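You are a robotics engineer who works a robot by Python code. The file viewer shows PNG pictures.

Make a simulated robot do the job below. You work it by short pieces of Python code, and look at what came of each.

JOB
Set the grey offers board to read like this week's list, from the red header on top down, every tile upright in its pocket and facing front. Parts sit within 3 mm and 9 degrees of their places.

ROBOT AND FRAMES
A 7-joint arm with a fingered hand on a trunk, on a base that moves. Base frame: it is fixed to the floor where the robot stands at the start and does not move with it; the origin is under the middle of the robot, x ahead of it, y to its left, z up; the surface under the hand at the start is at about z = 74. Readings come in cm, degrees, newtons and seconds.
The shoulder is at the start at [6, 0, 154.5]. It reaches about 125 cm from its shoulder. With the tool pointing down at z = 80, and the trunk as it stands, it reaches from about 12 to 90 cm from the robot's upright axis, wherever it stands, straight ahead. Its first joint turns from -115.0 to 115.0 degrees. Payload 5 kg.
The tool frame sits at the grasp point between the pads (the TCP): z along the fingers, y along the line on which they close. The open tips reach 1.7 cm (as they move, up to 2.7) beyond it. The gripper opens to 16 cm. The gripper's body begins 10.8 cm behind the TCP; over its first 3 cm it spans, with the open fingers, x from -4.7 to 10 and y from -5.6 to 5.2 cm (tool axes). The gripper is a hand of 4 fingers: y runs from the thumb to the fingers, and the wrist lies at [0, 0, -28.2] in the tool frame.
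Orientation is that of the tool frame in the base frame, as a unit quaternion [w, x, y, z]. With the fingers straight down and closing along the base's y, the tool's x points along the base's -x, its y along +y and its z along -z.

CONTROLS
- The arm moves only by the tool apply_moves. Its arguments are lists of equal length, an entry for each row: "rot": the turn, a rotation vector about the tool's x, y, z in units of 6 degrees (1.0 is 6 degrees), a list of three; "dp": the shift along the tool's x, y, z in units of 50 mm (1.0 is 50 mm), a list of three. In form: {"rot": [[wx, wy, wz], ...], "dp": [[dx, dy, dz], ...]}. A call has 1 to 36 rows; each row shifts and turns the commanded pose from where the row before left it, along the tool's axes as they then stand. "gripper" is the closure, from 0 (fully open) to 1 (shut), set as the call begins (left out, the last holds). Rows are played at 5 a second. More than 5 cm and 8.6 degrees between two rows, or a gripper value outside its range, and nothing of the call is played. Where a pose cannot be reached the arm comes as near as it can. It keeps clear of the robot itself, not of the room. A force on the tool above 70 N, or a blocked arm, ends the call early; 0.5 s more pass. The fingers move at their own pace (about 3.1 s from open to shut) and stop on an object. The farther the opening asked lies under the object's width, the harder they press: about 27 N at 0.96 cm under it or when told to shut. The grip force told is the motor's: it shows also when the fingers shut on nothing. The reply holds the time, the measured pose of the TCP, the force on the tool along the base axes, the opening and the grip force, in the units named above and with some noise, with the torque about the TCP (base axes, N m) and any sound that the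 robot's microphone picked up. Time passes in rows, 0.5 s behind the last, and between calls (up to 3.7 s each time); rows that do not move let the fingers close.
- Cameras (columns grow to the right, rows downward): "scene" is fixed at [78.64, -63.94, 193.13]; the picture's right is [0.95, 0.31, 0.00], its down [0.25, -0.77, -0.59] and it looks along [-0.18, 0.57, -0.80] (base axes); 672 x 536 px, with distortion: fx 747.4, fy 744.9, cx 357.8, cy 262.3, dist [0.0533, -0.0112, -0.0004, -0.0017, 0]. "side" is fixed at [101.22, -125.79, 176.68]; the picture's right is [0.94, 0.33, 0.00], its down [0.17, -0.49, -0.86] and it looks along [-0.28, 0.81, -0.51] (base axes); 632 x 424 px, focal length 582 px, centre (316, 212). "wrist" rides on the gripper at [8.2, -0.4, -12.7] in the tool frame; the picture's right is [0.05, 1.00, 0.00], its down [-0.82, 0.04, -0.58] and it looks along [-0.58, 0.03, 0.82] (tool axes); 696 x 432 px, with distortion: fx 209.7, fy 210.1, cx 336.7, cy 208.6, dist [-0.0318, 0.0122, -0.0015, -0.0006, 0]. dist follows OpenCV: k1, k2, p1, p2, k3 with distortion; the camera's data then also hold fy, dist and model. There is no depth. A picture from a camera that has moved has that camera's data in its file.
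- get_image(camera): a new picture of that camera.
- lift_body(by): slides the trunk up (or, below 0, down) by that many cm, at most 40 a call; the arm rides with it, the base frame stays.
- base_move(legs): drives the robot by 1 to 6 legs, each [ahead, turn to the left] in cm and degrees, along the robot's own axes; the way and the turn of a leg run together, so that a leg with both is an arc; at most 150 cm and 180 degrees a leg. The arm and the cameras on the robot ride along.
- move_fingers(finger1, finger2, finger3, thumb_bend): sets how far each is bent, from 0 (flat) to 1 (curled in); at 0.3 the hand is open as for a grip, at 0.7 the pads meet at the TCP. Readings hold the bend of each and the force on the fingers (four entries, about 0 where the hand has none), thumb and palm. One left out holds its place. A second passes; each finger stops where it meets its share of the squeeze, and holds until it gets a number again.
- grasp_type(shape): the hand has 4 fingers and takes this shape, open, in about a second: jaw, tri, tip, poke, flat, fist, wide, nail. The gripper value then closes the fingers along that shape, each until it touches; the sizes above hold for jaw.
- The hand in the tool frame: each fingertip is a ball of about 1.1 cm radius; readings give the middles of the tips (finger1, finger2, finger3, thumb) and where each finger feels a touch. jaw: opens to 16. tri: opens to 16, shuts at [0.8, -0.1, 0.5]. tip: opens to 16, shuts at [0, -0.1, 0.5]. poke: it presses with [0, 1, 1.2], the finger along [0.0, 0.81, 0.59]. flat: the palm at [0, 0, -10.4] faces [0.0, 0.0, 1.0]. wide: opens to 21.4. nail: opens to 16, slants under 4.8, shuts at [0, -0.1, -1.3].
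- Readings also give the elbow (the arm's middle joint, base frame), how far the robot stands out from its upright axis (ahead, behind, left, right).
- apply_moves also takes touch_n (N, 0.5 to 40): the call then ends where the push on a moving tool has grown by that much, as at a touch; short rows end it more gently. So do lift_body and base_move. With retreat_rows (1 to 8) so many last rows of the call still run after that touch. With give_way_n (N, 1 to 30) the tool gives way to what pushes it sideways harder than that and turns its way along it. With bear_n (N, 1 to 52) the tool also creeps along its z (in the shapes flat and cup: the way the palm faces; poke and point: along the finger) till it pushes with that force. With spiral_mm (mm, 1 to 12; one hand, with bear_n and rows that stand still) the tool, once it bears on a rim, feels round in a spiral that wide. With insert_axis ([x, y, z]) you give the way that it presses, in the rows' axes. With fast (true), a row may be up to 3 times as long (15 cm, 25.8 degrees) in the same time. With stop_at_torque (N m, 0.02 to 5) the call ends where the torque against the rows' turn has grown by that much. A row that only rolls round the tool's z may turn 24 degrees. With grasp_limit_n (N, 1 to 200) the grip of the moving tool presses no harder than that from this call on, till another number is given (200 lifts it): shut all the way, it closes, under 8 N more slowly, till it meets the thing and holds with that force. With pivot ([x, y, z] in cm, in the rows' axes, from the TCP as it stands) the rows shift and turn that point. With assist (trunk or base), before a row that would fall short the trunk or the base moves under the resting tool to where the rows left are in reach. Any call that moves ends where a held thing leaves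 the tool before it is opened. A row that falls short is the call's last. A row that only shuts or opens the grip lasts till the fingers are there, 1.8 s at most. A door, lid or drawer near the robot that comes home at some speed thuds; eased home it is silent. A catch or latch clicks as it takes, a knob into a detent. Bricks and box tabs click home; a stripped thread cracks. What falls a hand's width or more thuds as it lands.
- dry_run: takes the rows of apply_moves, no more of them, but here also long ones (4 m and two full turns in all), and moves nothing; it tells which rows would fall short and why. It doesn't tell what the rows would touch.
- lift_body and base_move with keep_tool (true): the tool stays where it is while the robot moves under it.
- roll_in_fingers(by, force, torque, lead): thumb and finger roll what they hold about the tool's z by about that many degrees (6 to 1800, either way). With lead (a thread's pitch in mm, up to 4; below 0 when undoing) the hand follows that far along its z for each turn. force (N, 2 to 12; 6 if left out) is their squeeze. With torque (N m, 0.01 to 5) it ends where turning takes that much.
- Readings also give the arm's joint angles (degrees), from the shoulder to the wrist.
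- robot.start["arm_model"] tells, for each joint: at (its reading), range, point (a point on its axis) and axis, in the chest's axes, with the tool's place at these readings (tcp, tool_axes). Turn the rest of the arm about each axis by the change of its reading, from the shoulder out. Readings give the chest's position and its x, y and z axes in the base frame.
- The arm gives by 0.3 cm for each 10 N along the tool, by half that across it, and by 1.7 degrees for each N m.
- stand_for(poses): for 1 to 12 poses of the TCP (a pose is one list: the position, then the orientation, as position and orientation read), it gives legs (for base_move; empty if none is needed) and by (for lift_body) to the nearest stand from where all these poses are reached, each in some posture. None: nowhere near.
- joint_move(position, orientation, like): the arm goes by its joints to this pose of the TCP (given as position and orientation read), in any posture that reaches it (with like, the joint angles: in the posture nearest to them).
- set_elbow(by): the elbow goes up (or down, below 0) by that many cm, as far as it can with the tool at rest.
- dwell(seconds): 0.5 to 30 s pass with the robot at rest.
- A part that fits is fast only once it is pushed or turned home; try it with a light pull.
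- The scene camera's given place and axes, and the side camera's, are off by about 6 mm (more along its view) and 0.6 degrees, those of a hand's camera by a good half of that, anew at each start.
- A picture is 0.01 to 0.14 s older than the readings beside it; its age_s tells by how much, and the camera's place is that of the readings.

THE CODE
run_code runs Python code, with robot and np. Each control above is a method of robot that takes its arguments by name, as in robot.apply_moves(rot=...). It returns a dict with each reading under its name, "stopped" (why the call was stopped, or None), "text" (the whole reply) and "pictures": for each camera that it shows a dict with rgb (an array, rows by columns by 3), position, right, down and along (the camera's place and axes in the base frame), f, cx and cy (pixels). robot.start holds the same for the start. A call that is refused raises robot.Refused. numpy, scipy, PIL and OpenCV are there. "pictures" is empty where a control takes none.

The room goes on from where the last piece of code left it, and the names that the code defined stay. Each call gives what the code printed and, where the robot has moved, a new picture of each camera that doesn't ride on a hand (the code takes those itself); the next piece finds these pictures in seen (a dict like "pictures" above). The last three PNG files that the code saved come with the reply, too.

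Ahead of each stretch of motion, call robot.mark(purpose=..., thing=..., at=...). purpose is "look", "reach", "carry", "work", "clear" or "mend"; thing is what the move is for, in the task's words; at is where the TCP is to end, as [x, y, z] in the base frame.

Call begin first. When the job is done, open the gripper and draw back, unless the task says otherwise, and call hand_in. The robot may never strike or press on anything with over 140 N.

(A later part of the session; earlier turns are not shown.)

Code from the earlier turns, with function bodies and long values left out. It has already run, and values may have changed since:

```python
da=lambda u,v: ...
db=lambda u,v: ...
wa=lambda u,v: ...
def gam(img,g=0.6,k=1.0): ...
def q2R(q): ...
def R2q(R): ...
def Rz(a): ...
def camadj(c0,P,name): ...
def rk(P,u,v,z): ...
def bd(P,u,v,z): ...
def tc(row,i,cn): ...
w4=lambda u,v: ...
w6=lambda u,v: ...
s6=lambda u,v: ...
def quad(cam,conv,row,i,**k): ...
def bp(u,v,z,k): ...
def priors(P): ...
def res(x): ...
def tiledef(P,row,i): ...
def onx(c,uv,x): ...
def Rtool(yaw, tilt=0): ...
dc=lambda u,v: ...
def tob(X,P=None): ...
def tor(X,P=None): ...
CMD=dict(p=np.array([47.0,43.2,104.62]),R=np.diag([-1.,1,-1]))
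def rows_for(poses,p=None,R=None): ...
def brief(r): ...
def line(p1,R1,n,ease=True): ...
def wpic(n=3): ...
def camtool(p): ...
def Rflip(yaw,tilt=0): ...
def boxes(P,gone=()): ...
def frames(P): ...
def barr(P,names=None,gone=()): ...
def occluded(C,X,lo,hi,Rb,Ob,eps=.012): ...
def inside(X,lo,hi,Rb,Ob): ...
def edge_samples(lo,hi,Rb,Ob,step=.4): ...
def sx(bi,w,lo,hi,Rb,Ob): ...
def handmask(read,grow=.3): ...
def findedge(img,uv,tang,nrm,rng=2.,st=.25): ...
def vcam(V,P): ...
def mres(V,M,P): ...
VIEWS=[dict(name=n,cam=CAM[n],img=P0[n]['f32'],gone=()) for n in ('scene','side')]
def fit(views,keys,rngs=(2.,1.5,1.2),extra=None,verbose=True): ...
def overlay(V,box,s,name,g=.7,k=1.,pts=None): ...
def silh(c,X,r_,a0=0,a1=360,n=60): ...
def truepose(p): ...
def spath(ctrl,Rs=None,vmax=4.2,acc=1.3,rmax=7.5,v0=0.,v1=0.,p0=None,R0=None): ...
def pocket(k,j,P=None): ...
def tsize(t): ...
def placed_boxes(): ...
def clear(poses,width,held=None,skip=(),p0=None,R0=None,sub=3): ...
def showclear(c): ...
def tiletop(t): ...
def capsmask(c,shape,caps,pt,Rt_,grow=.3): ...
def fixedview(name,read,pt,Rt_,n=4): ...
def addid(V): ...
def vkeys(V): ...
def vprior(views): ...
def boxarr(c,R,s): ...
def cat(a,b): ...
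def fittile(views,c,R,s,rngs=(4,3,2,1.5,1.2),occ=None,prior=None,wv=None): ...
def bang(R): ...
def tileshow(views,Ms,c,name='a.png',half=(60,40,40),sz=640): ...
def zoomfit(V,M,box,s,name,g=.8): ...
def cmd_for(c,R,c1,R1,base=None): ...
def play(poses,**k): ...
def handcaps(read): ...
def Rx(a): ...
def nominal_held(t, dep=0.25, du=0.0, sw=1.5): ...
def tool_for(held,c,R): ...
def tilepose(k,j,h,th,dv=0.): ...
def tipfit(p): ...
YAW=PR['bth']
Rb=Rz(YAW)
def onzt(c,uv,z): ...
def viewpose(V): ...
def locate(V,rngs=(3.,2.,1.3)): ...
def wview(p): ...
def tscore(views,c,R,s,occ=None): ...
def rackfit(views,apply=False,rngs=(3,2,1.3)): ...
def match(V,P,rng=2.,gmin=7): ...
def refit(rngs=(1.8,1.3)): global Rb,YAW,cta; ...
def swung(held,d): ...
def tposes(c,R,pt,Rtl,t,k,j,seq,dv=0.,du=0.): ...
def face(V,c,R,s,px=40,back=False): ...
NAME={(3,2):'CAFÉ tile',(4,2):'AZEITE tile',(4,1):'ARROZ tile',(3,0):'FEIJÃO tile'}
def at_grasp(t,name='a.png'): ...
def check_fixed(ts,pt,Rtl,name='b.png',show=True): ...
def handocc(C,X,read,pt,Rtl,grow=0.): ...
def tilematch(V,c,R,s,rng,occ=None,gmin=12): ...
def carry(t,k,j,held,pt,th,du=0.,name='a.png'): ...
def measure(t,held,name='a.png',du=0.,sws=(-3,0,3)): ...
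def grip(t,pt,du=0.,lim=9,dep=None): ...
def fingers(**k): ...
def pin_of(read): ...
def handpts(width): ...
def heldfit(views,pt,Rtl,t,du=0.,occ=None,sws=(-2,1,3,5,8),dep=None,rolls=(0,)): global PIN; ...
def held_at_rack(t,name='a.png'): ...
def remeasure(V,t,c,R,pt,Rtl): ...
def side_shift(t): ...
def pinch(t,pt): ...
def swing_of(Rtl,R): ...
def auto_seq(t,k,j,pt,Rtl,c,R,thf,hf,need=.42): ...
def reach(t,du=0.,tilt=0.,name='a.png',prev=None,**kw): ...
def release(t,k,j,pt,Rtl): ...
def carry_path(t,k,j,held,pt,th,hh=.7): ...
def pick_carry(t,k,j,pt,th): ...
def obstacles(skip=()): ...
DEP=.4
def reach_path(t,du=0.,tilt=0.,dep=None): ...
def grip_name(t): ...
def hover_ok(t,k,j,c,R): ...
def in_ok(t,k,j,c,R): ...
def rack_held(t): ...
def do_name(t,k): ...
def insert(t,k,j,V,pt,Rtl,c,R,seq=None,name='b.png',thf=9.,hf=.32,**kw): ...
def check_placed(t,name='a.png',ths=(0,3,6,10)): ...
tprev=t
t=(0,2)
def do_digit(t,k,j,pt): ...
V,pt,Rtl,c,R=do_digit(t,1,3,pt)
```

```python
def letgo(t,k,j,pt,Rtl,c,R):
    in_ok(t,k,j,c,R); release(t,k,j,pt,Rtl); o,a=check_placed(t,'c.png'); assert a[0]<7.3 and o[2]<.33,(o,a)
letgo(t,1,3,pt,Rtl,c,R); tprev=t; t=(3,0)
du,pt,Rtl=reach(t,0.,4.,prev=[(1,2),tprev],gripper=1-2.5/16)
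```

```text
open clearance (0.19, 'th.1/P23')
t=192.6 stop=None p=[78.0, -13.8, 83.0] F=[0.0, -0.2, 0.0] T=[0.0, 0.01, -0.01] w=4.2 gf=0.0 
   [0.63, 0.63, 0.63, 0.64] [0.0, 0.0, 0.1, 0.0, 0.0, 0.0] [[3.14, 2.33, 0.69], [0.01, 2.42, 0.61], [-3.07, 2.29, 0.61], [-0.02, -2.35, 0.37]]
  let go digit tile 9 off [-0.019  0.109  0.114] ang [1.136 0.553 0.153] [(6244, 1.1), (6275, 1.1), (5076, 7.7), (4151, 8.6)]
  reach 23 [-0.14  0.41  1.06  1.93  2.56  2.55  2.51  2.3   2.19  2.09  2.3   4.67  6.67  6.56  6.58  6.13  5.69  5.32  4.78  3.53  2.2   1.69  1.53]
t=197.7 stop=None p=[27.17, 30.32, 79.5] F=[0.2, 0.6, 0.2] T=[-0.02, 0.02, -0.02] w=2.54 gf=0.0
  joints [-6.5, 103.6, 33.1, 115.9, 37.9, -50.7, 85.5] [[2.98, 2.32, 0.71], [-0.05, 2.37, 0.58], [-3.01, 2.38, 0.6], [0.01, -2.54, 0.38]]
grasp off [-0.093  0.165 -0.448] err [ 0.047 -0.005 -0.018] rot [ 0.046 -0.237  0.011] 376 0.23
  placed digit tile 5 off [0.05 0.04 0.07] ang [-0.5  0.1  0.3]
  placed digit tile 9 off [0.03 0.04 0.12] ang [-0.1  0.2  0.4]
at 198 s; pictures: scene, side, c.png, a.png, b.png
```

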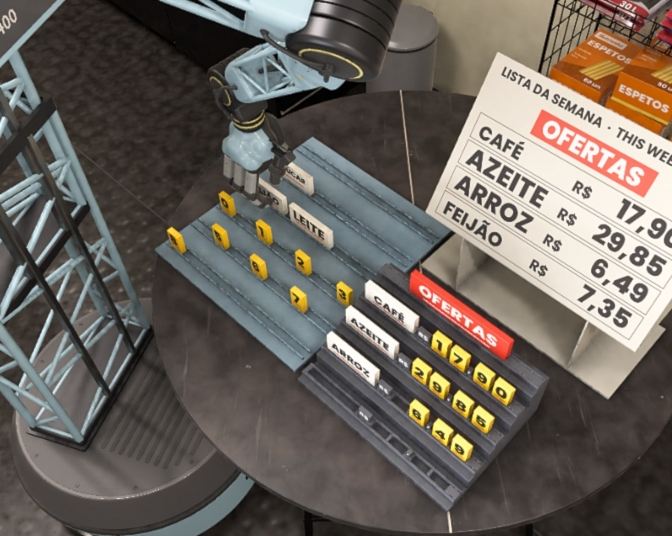

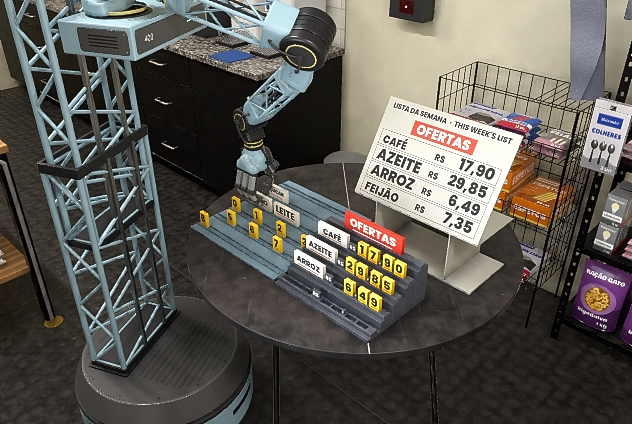

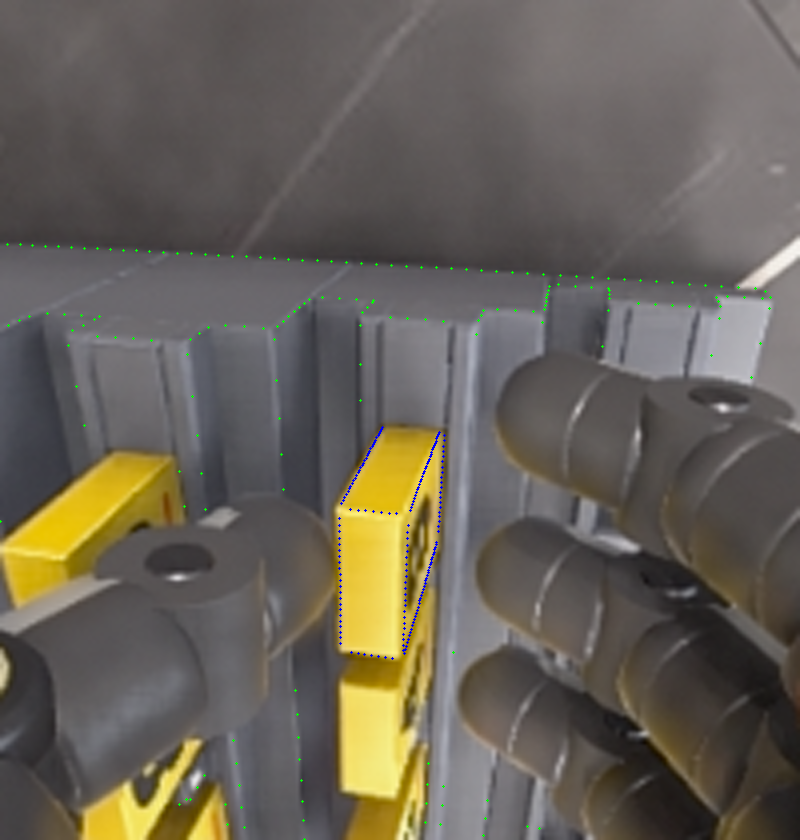

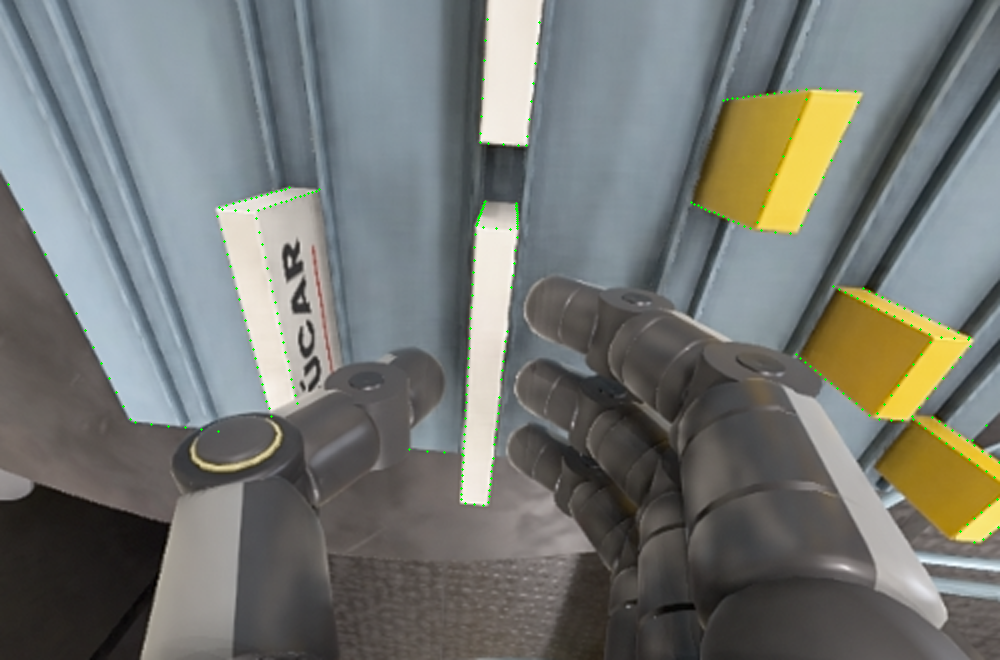

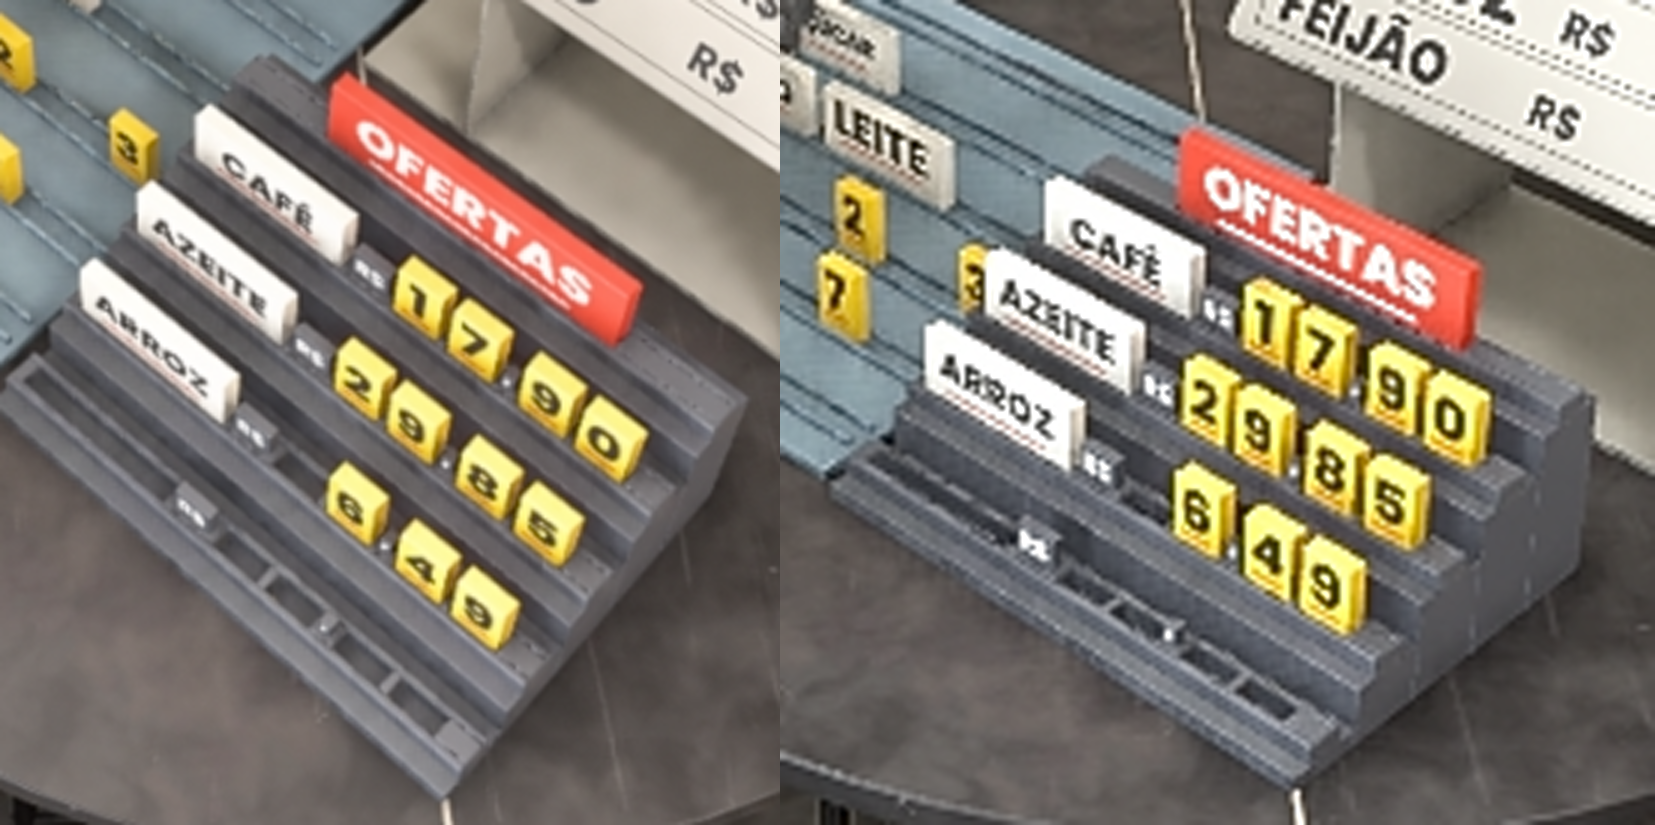

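```python
EBOARD=np.array([.2,-.25,.05])
r=grip_name(t); assert r['finger forces'][4]>2.5
held,pt,Rtl=held_at_rack(t,None); assert abs(held[0][2]-4.5)<.35
V,pt,Rtl,c,R=carry(t,0,'n',swung(held,1.),pt,9.2)
overlay(V,(0,0,696,340),2,'b.png',.75,1.)
```

```text
t=199.1 stop=None p=[27.14, 30.3, 79.5] F=[0.4, -0.7, 0.3] T=[-0.02, 0.0, -0.01] w=1.07 gf=8.3
   [2.4, 1.5, 1.9, 0.0, 5.1, 0.0] [[2.98, 1.52, 0.53], [0.01, 1.48, 0.57], [-2.95, 1.53, 0.63], [0.04, -1.69, 0.27]]
  held [0.103 0.293 4.493] sw [-4.103 -0.26   0.134] [0.02  0.028 0.031] [(12710, -0.1), (12705, -0.1), (12700, -0.0), (12690, -0.0), (11836, 1.2)]
  carry 20 rows [2.11, 2.62, 4.03, 5.56, 6.94, 7.7, 7.34, 7.22, 7.02, 6.65, 6.61, 6.87, 5.29, 4.61, 4.19, 4.04, 3.25, 2.32, 1.7, 1.44] [0.39, 1.58, 1.51, 1.84, 3.55, 4.59, 4.88, 4.53, 4.5, 3.99, 3.81, 3.92, 1.62, 2.27, 3.81, 4.47, 2.78, 1.02, 0.75, 0.62]
t=203.6 stop=None p=[54.78, -8.38, 81.72] F=[0.2, 0.0, -0.1] T=[-0.02, 0.01, 0.02] w=1.06 gf=7.8
  joints [31.0, 85.2, 14.0, 104.4, 12.8, -8.9, 72.6] [2.4, 1.3, 2.4, 0.0, 5.9, 0.1]
  loc 286 0.28 err [ 0.31  -0.102 -0.06 ] | tile [ 6.578  2.616 77.263] [10.304  0.024  0.367] sd [0.019 0.03  0.032]
   tool [0.122 0.105 4.497] sw [-1.769 -0.29  -0.33 ] [(13088, 10.3), (13080, 10.3), (13072, 10.2)]
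   pocket [ 6.451  2.371 75.416]
at 204 s; pictures: scene, side, a.png, b.png
```

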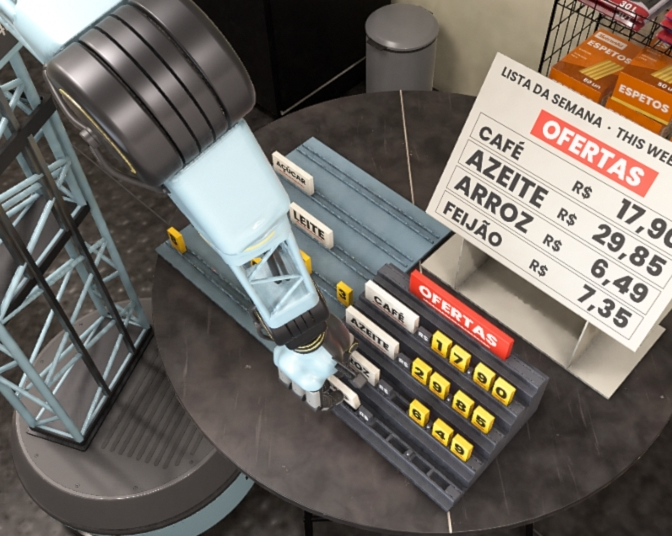

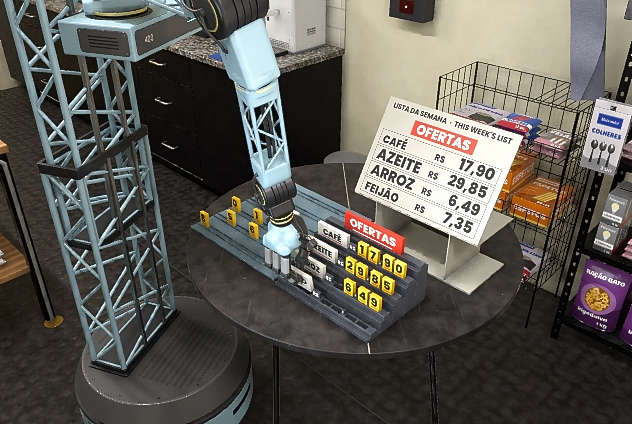

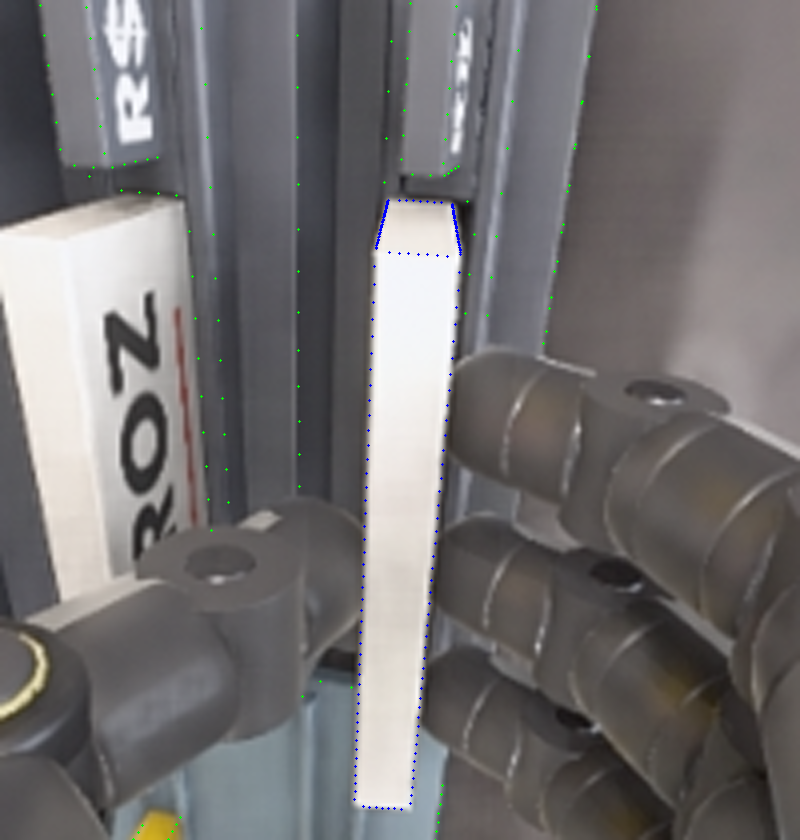

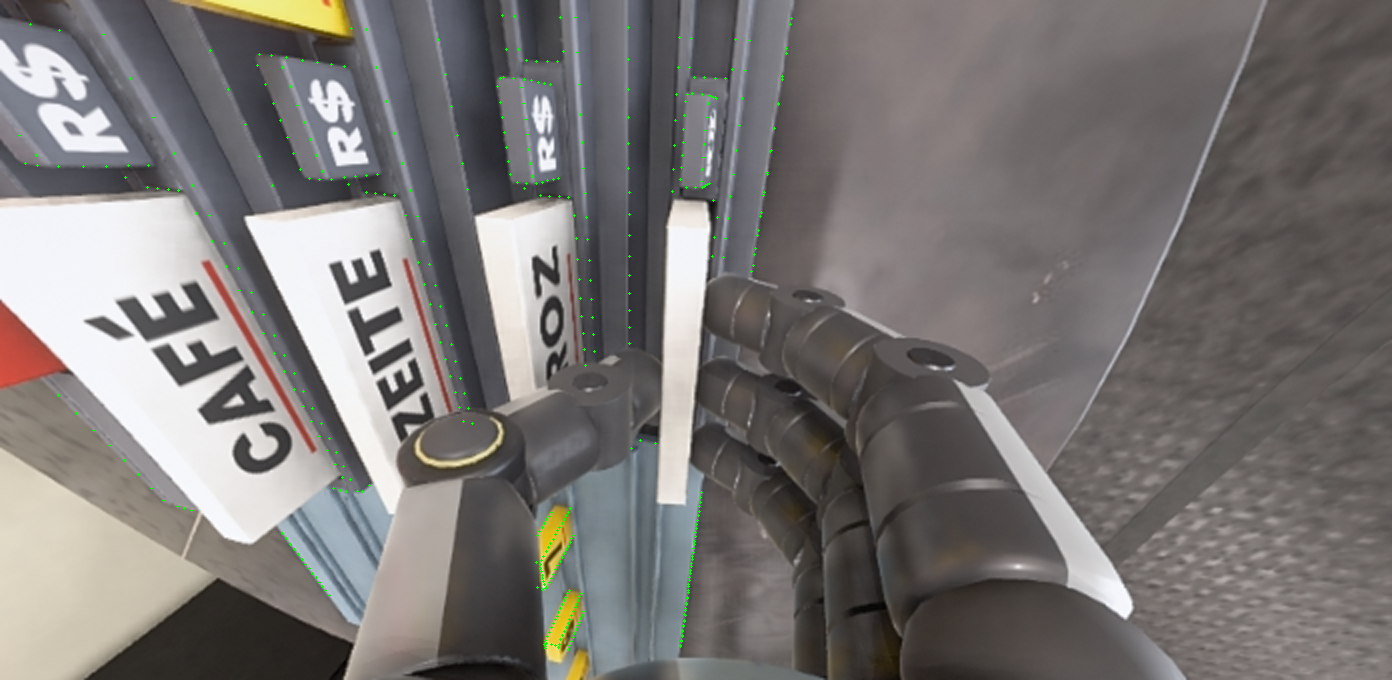

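```python
hover_ok(t,0,'n',c,R)
V,pt,Rtl,c,R=insert(t,0,'n',V,pt,Rtl,c,R,thf=8.5,hf=.38)
```

```text
seq [[1.6, 10.3, 0.0], [1.5, 10.3, 0.0], [1.2, 10.3, 0.0], [0.8, 10.3, 0.0], [0.4, 8.5, 0.0]]
  clear [1.37, 1.31, 1.16, 0.99, 0.53] (0.17, 'th.1/P1n')
t=205.1 stop=None p=[54.45, -8.34, 80.45] F=[0.9, 0.9, 0.1] T=[-0.02, -0.04, -0.02] w=1.06 gf=8.3
   [2.7, 1.3, 2.5, 0.0, 6.3, 0.1]
  loc 251 0.28 err [ 0.204 -0.129  0.171] | tile [ 6.373  2.493 75.986] [ 9.214 -0.549 -0.055] sd [0.02  0.03  0.032]
   tool [0.147 0.077 4.549] sw [-1.427  0.151 -0.455] [(12995, 9.2), (12984, 9.2), (12970, 9.2)]
   off [-0.078  0.122  0.57 ]
at 205 s; pictures: scene, side, b.png
```

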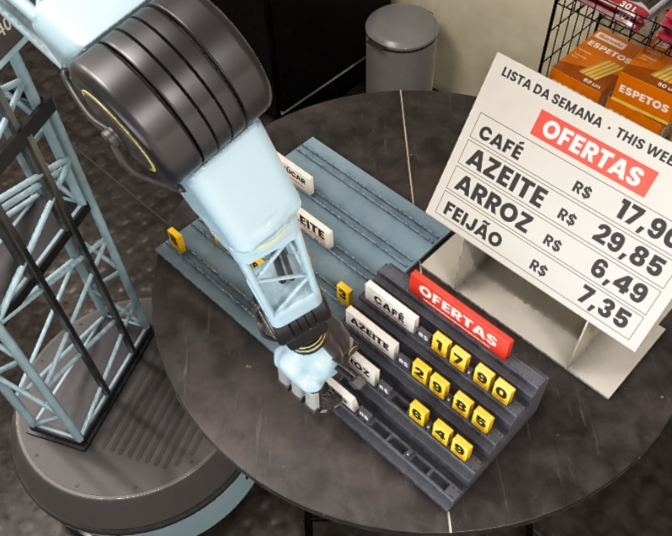

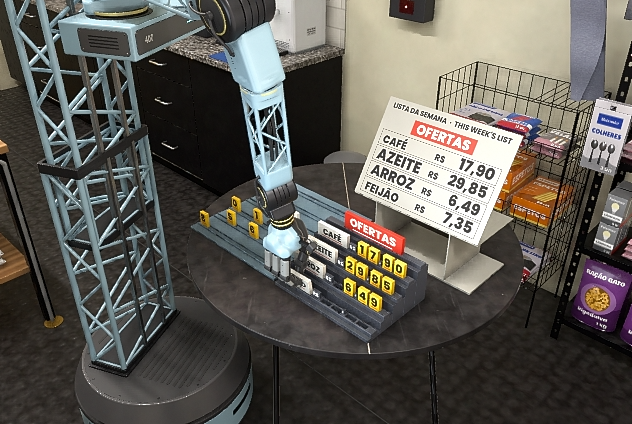

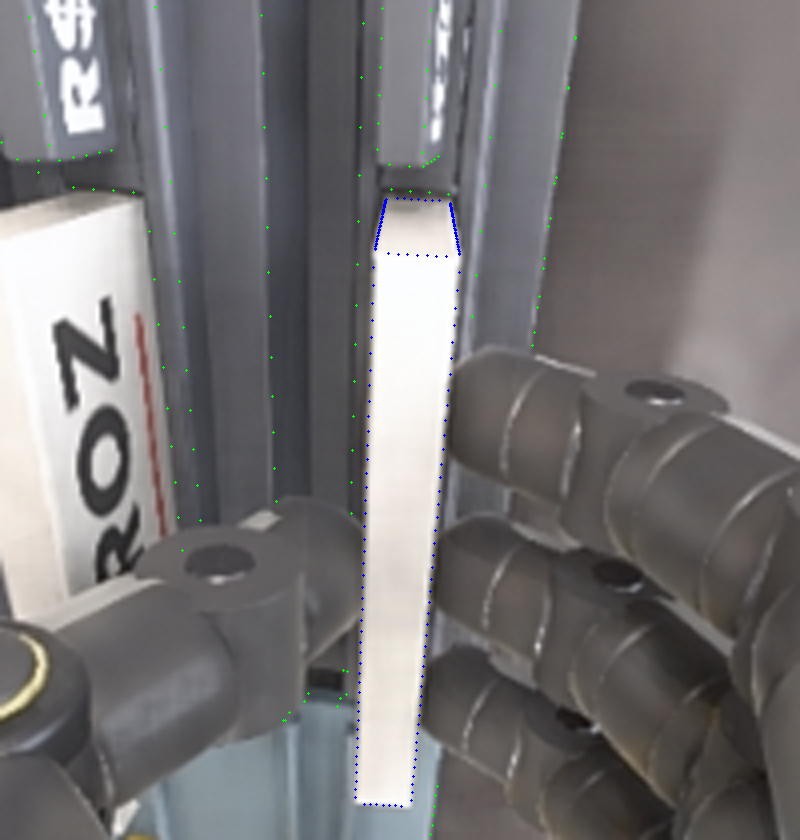

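```python
ERACK=np.array([.13,-.12,.04])
VIEWS.append(V); letgo(t,0,'n',pt,Rtl,c,R); tprev=t; t=(1,5)
du,pt,Rtl=reach(t,prev=[(4,1),tprev],grasp_limit_n=9)
```

```text
open clearance (0.32, 'th.1/P1n')
t=206.4 stop=None p=[54.45, -8.33, 80.44] F=[0.1, -0.2, 0.3] T=[0.0, 0.02, 0.04] w=3.9 gf=0.1 
   [0.65, 0.64, 0.65, 0.64] [0.0, 0.0, 0.0, 0.0, 0.0, 0.0] [[2.96, 2.1, 0.59], [0.0, 2.18, 0.57], [-3.0, 2.2, 0.64], [-0.05, -2.37, 0.37]]
  let go FEIJÃO tile off [-0.009  0.102  0.09 ] ang [ 3.798 -0.028 -0.121] [(12638, 3.8), (15291, 3.8), (15584, 3.8), (2776, 11.0)]
  reach 13 [0.13 0.61 1.28 1.76 1.72 2.   3.18 3.93 5.51 4.62 3.97 3.34 2.94]
t=209.5 stop=None p=[43.11, 7.1, 79.62] F=[-0.1, 0.2, 0.2] T=[-0.01, 0.02, 0.03] w=4.29 gf=0.0
  joints [5.5, 89.3, 12.7, 113.3, 30.4, -25.6, 81.9] [[2.99, 2.48, 0.62], [0.01, 2.4, 0.56], [-3.03, 2.34, 0.63], [-0.05, -2.37, 0.37]]
grasp off [ 0.099 -0.09  -0.379] err [ 0.229 -0.21   0.061] rot [-0.011  0.113 -0.016] 401 0.18
  placed ARROZ tile off [-0.02  0.02  0.13] ang [-1.1  1.   0.6]
  placed FEIJÃO tile off [-0.04  0.03  0.14] ang [-0.3  0.8  0.2]
at 209 s; pictures: scene, side, c.png, a.png, b.png
```

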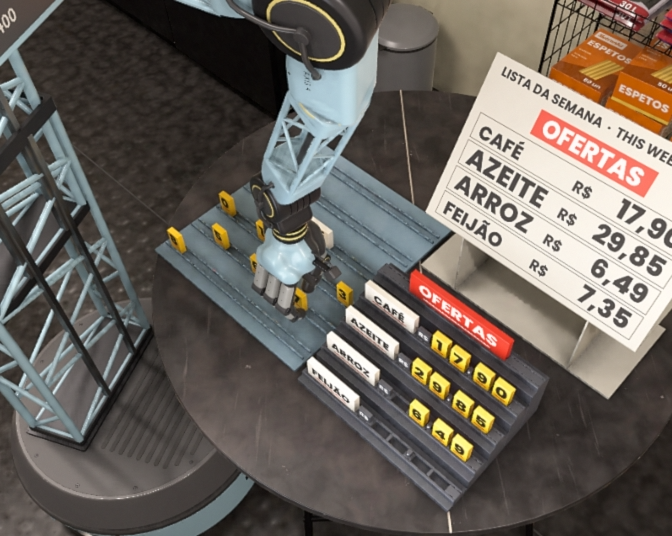

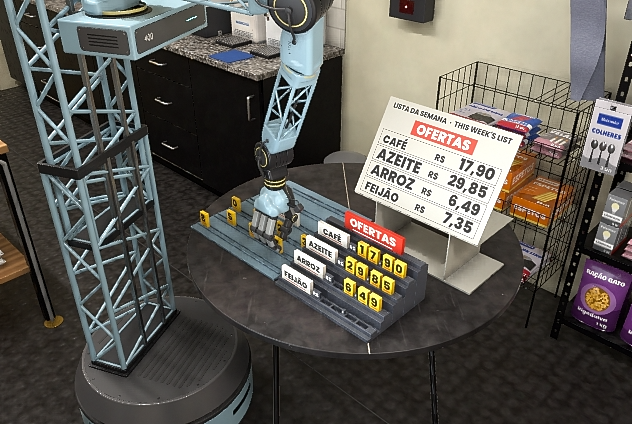

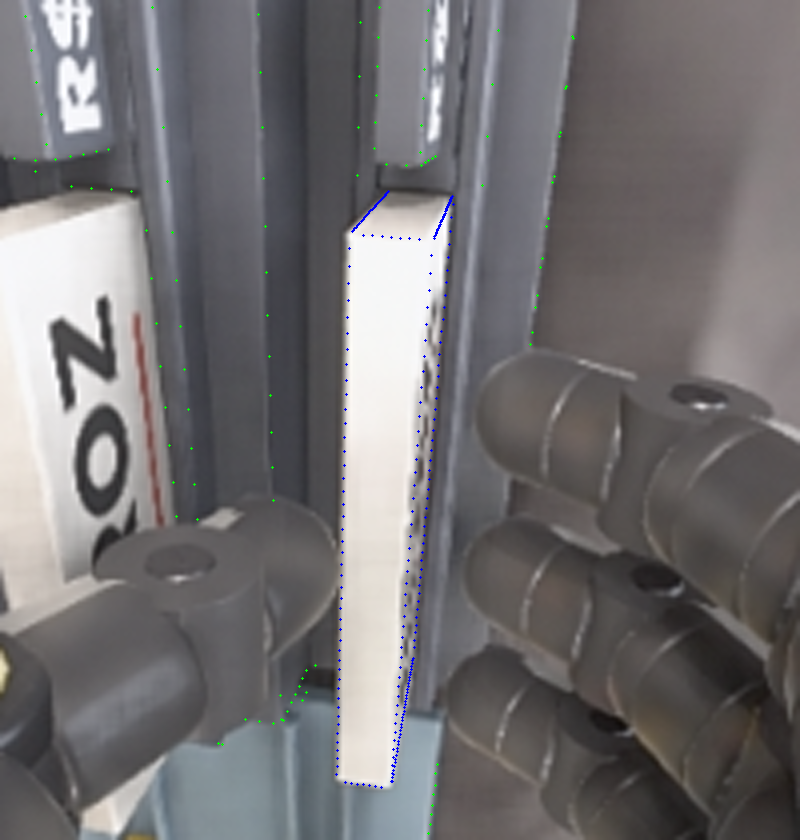

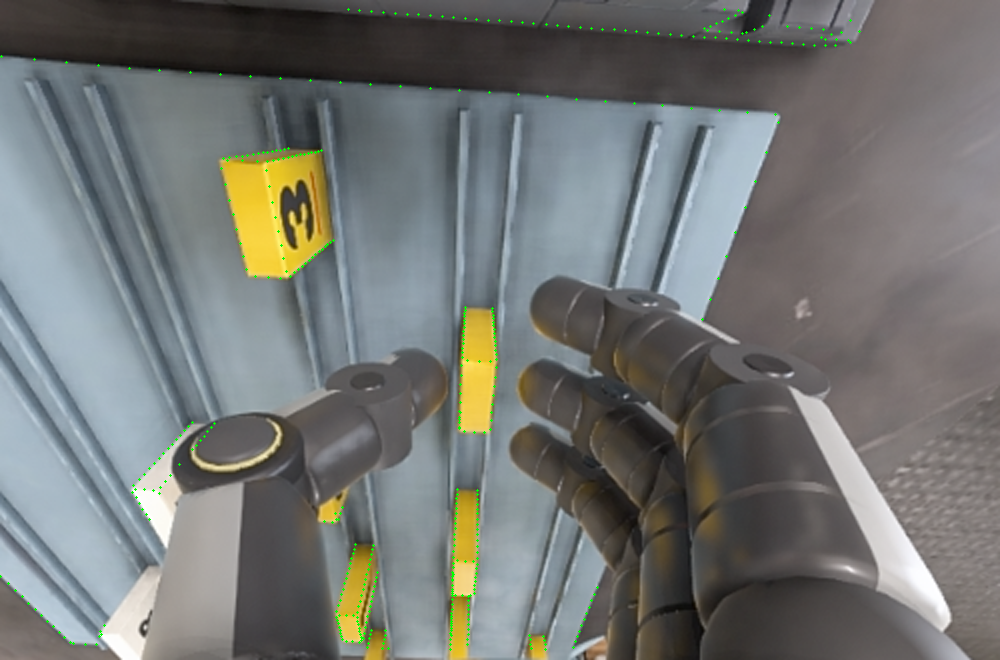

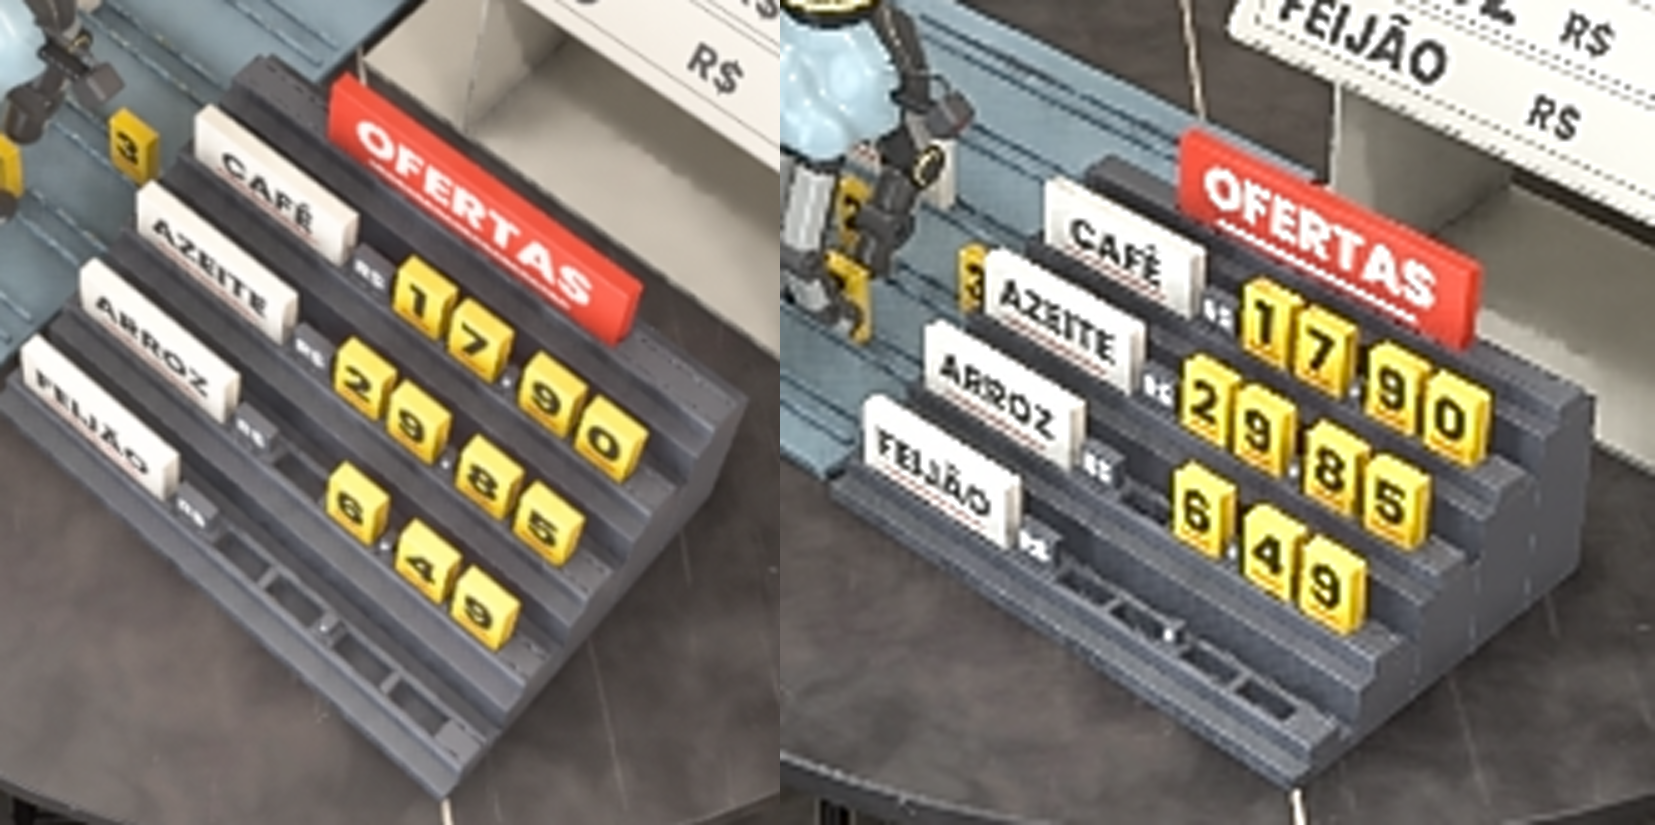

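```python
print(t, pt)
V,pt,Rtl,c,R=do_digit(t,0,1,pt)
```

```text
(1, 5) [42.997  7.072 79.5  ]
t=210.8 stop=None p=[43.13, 7.09, 79.6] F=[-0.2, -0.6, 1.7] T=[0.0, -0.01, -0.02] w=3.65 gf=4.1 
   [0.63, 0.69, 0.63, 0.69] [0.0, 3.8, 0.0, 0.0, 4.2, 0.0] [[2.99, 2.48, 0.62], [-0.01, 1.48, 0.41], [-3.03, 2.34, 0.63], [0.06, -1.71, 0.48]]
  held [-0.131  0.005  4.633] sw [0.361 0.082 0.114] [0.108 0.049 0.084] [(7288, 0.4), (7265, 0.2), (7050, 0.6), (5932, 0.2), (5006, 4.0)]
  carry 16 rows [3.23, 4.33, 5.1, 6.58, 5.86, 4.89, 3.23, 3.4, 5.04, 5.47, 5.63, 4.71, 3.18, 2.18, 1.5, 1.22] [0.37, 1.57, 3.93, 6.05, 6.29, 4.44, 1.93, 1.87, 2.36, 3.47, 3.87, 4.07, 3.41, 1.36, 0.55, 0.56]
t=214.3 stop=None p=[68.21, -14.74, 81.97] F=[-0.2, -0.1, -0.3] T=[0.01, 0.03, 0.0] w=3.56 gf=3.7
  joints [19.3, 85.6, 3.3, 83.5, 24.2, 11.0, 73.7] [0.0, 4.1, 0.0, 0.1, 4.0, 0.1]
  loc 473 0.29 err [ 0.154 -0.21   0.138] | tile [21.142  2.214 77.361] [ 8.324  0.345 -0.075] sd [0.029 0.026 0.064]
   tool [-0.154  0.101  4.646] sw [ 0.578 -0.355 -1.402] [(7343, 8.3), (7342, 8.3), (7339, 8.3)]
   pocket [21.163  2.371 75.416]
  seq [[1.7, 8.3, 0.0], [1.5, 8.3, 0.0], [1.2, 8.3, 0.0], [0.8, 8.3, 0.0], [0.4, 8.3, -2.5]]
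  clear [1.01, 0.89, 0.71, 0.52, 0.51] (0.11, 'th.1/P11')
t=215.8 stop=None p=[68.23, -14.55, 80.38] F=[-1.0, -0.1, 0.6] T=[-0.01, 0.03, 0.02] w=3.56 gf=4.1
   [0.0, 4.4, 0.0, 0.1, 3.9, 0.1]
  loc 451 0.27 err [ 0.247 -0.278  0.1  ] | tile [21.136  2.508 75.824] [ 9.88   1.393 -0.143] sd [0.105 0.065 0.085]
   tool [-0.265  0.165  4.614] sw [-0.459 -1.703 -1.134] [(4832, 9.9), (4830, 9.9), (4827, 10.0)]
   off [-0.027  0.137  0.409]
at 216 s; pictures: scene, side, a.png, b.png
```

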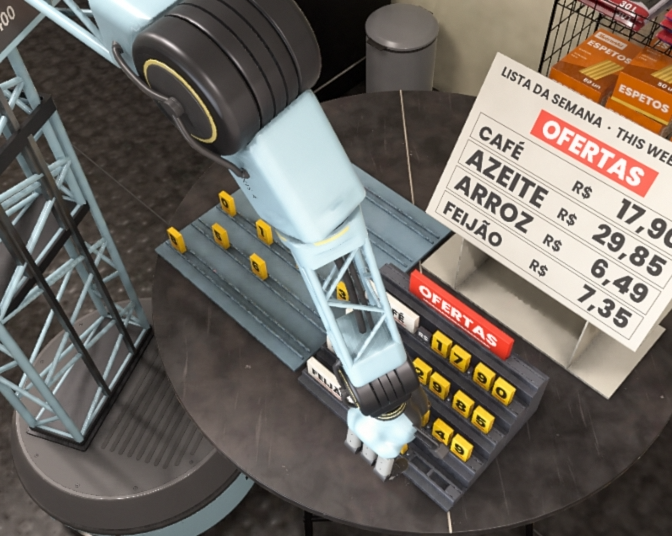

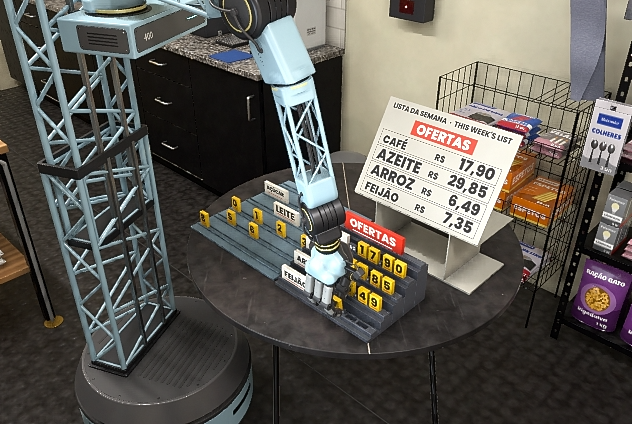

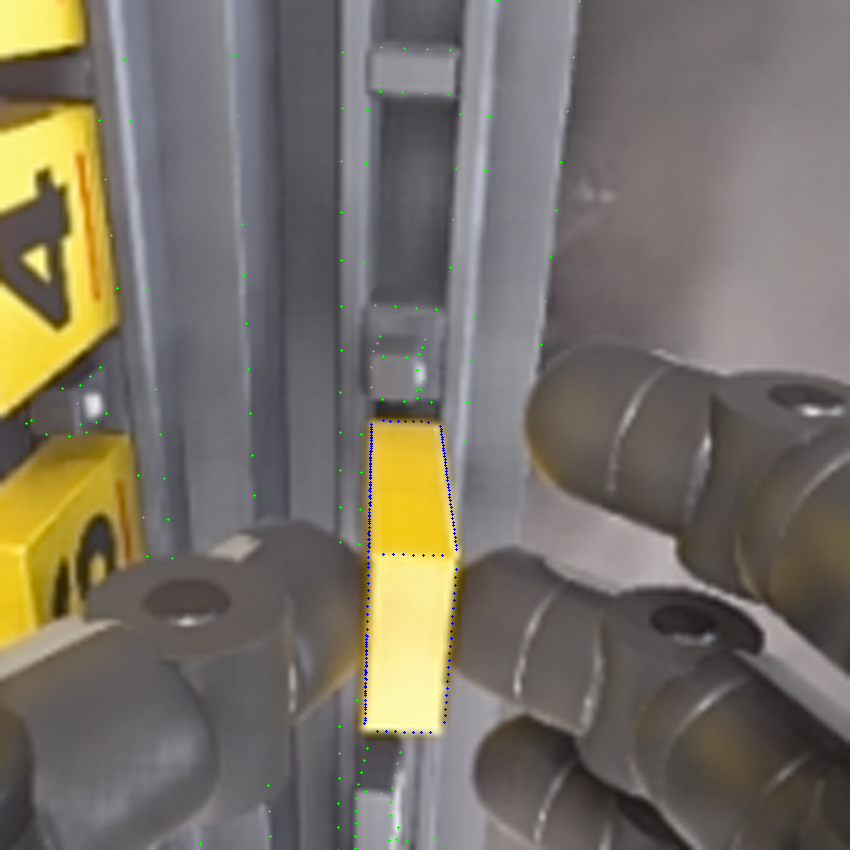

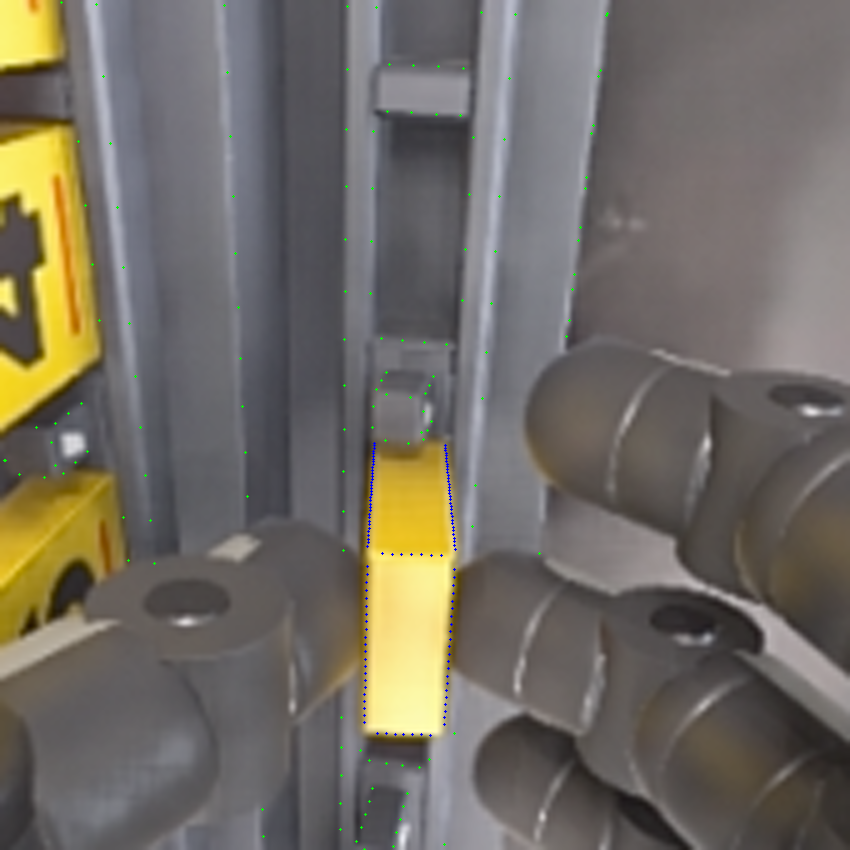

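```python
letgo(t,0,1,pt,Rtl,c,R); tprev=t; t=(2,6)
```

```text
open clearance (0.17, 'th.1/P11')
t=216.9 stop=None p=[68.23, -14.54, 80.37] F=[0.2, 0.5, 0.1] T=[-0.01, 0.01, 0.0] w=4.29 gf=0.1 
   [0.63, 0.64, 0.63, 0.64] [0.0, 0.0, 0.0, 0.0, 0.0, 0.2] [[2.99, 2.48, 0.62], [0.02, 2.32, 0.52], [-3.03, 2.34, 0.63], [-0.04, -2.5, 0.44]]
  let go digit tile 7 off [-0.004  0.113  0.091] ang [0.849 0.613 0.143] [(6826, 0.9), (6833, 0.8), (4353, 7.4), (1377, 10.0)]
at 217 s; pictures: scene, side, c.png
```

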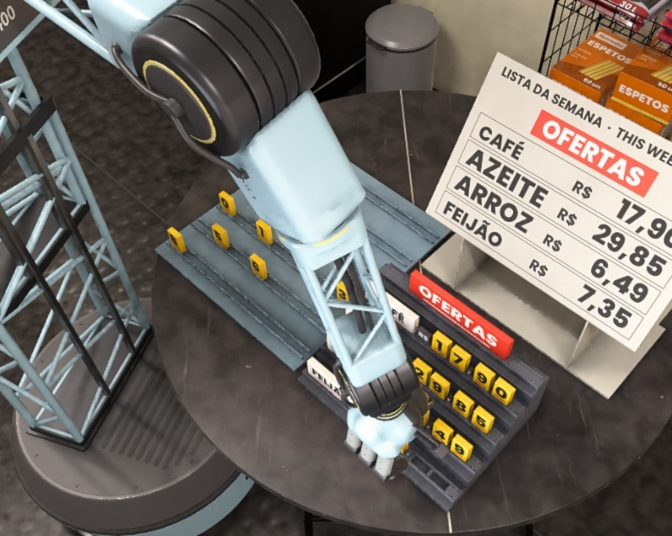

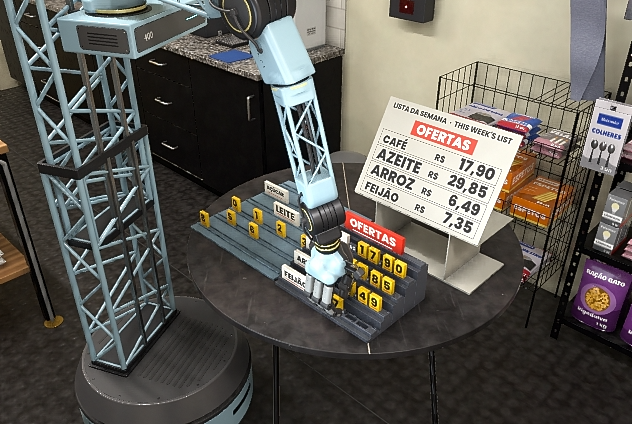

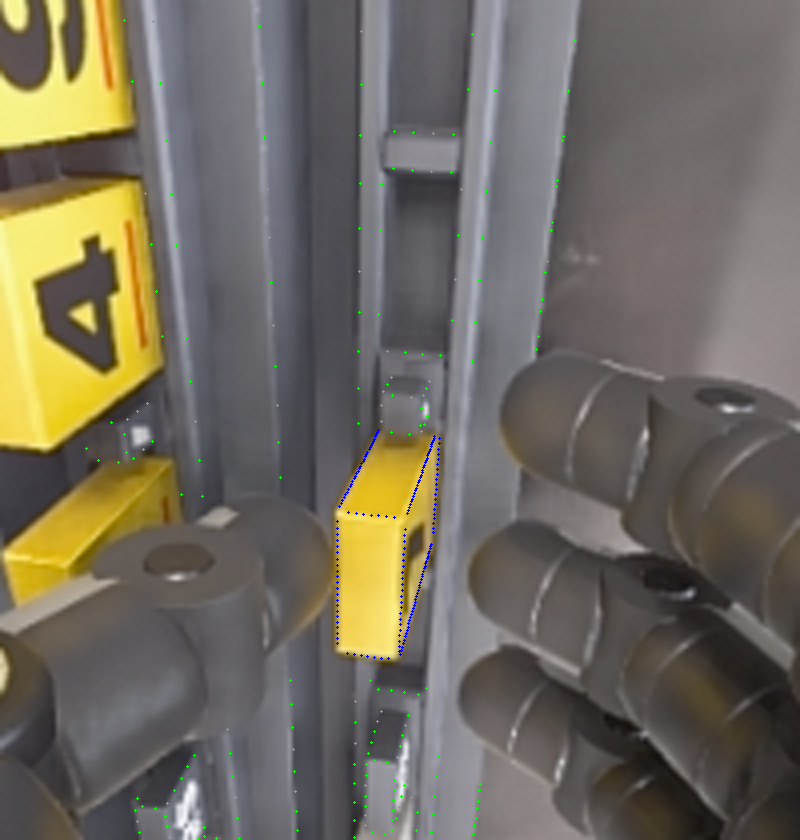

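```python
print(NAME[t])
du,pt,Rtl=reach(t,prev=[tprev])
```

```text
digit tile 3
Traceback (most recent call last):
  File "code94", line 2, in <module>
    du,pt,Rtl=reach(t,prev=[tprev])
              ~~~~~^^^^^^^^^^^^^^^^
  File "code62", line 3, in reach
    path,g,cl=reach_path(t,du,tilt); print('  reach',len(path),cl)
              ~~~~~~~~~~^^^^^^^^^^^
  File "code67", line 25, in reach_path
    raise RuntimeError('no path')
RuntimeError: no path
at 217 s; pictures: none, as the robot has not moved
```

```python
print(DEP, tob(tiletop(t)), tob(CMD['p']))
for tilt in (0,5,10,-5):
  for du in (0,-.3,-.6):
    g=tiletop(t)-[0,0,DEP]+Rb@np.array([du,0,0])
    R_=Rflip(YAW,tilt)
    print(tilt,du,[clear([(g+[0,0,h],R_)],2.4,skip=[t],p0=g+[0,0,h],R0=R_,sub=1)[0][0] for h in (0,1,2,4,6,8,10,13)])
```

```text
0.4 [-5.341 17.551 79.879] [21.131  2.115 80.293]
0 0 [(1.14, 'f1.1/step2'), (1.14, 'f1.1/br2'), (1.22, 'f1.0/step3'), (1.22, 'f1.0/step3'), (1.27, 'f1.0/fr3'), (2.25, 'f1.0/fr3'), (2.33, 'f1.0/P3n'), (3.86, 'f1.0/P3n')]
0 -0.3 [(1.44, 'f1.1/step2'), (1.44, 'f1.1/br2'), (1.52, 'f1.0/step3'), (1.52, 'f1.0/step3'), (1.56, 'f1.0/fr3'), (2.47, 'f1.0/fr3'), (2.62, 'f1.0/P3n'), (4.07, 'f1.0/P3n')]
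0 -0.6 [(1.74, 'f1.1/step2'), (1.74, 'f1.1/br2'), (1.82, 'f1.0/step3'), (1.82, 'f1.0/step3'), (1.86, 'f1.0/fr3'), (2.69, 'f1.0/fr3'), (2.91, 'f1.0/P3n'), (4.28, 'f1.0/P3n')]
5 0 [(1.14, 'f1.1/step2'), (1.14, 'f1.1/br2'), (1.16, 'f1.1/br2'), (1.22, 'f1.0/step3'), (1.24, 'f1.0/fr3'), (2.12, 'f1.0/fr3'), (2.29, 'f1.0/P3n'), (3.72, 'f1.0/P3n')]
5 -0.3 [(1.44, 'f1.1/dv20'), (1.44, 'f1.1/br2'), (1.46, 'f1.1/br2'), (1.52, 'f1.0/step3'), (1.54, 'f1.0/fr3'), (2.34, 'f1.0/fr3'), (2.58, 'f1.0/P3n'), (3.93, 'f1.0/P3n')]
5 -0.6 [(1.74, 'f1.1/step2'), (1.74, 'f1.1/br2'), (1.76, 'f1.1/br2'), (1.82, 'f1.0/step3'), (1.84, 'f1.0/fr3'), (2.58, 'f1.0/fr3'), (2.87, 'f1.0/P3n'), (4.15, 'f1.0/P3n')]
10 0 [(1.14, 'f1.1/step2'), (1.14, 'f1.1/br2'), (1.14, 'f1.1/br2'), (1.22, 'f1.0/step3'), (1.22, 'f1.0/fr3'), (2.0, 'f1.0/fr3'), (2.25, 'f1.0/P3n'), (3.58, 'f1.0/P3n')]
10 -0.3 [(1.44, 'f1.1/step2'), (1.44, 'f1.1/br2'), (1.44, 'f1.1/br2'), (1.52, 'f1.0/step3'), (1.52, 'f1.0/fr3'), (2.23, 'f1.0/fr3'), (2.55, 'f1.0/P3n'), (3.8, 'f1.0/P3n')]
10 -0.6 [(1.74, 'f1.1/step2'), (1.74, 'f1.1/br2'), (1.74, 'f1.1/br2'), (1.82, 'f1.0/step3'), (1.82, 'f1.0/fr3'), (2.47, 'f1.0/fr3'), (2.84, 'f1.0/P3n'), (4.02, 'f1.0/P3n')]
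-5 0 [(1.14, 'f1.1/br2'), (1.16, 'f1.1/br2'), (1.22, 'f1.0/step3'), (1.22, 'f1.0/step3'), (1.31, 'f1.0/fr3'), (2.28, 'f1.0/P3n'), (2.38, 'f1.0/P3n'), (4.01, 'f1.0/P3n')]
-5 -0.3 [(1.44, 'f1.1/br2'), (1.46, 'f1.1/br2'), (1.52, 'f1.0/step3'), (1.52, 'f1.0/step3'), (1.6, 'f1.0/fr3'), (2.57, 'f1.0/P3n'), (2.67, 'f1.0/P3n'), (4.21, 'f1.0/P3n')]
-5 -0.6 [(1.74, 'f1.1/br2'), (1.76, 'f1.1/br2'), (1.82, 'f1.0/step3'), (1.82, 'f1.0/step3'), (1.9, 'f1.0/fr3'), (2.82, 'f1.0/fr3'), (2.95, 'f1.0/P3n'), (4.41, 'f1.0/P3n')]
at 217 s; pictures: none, as the robot has not moved
```

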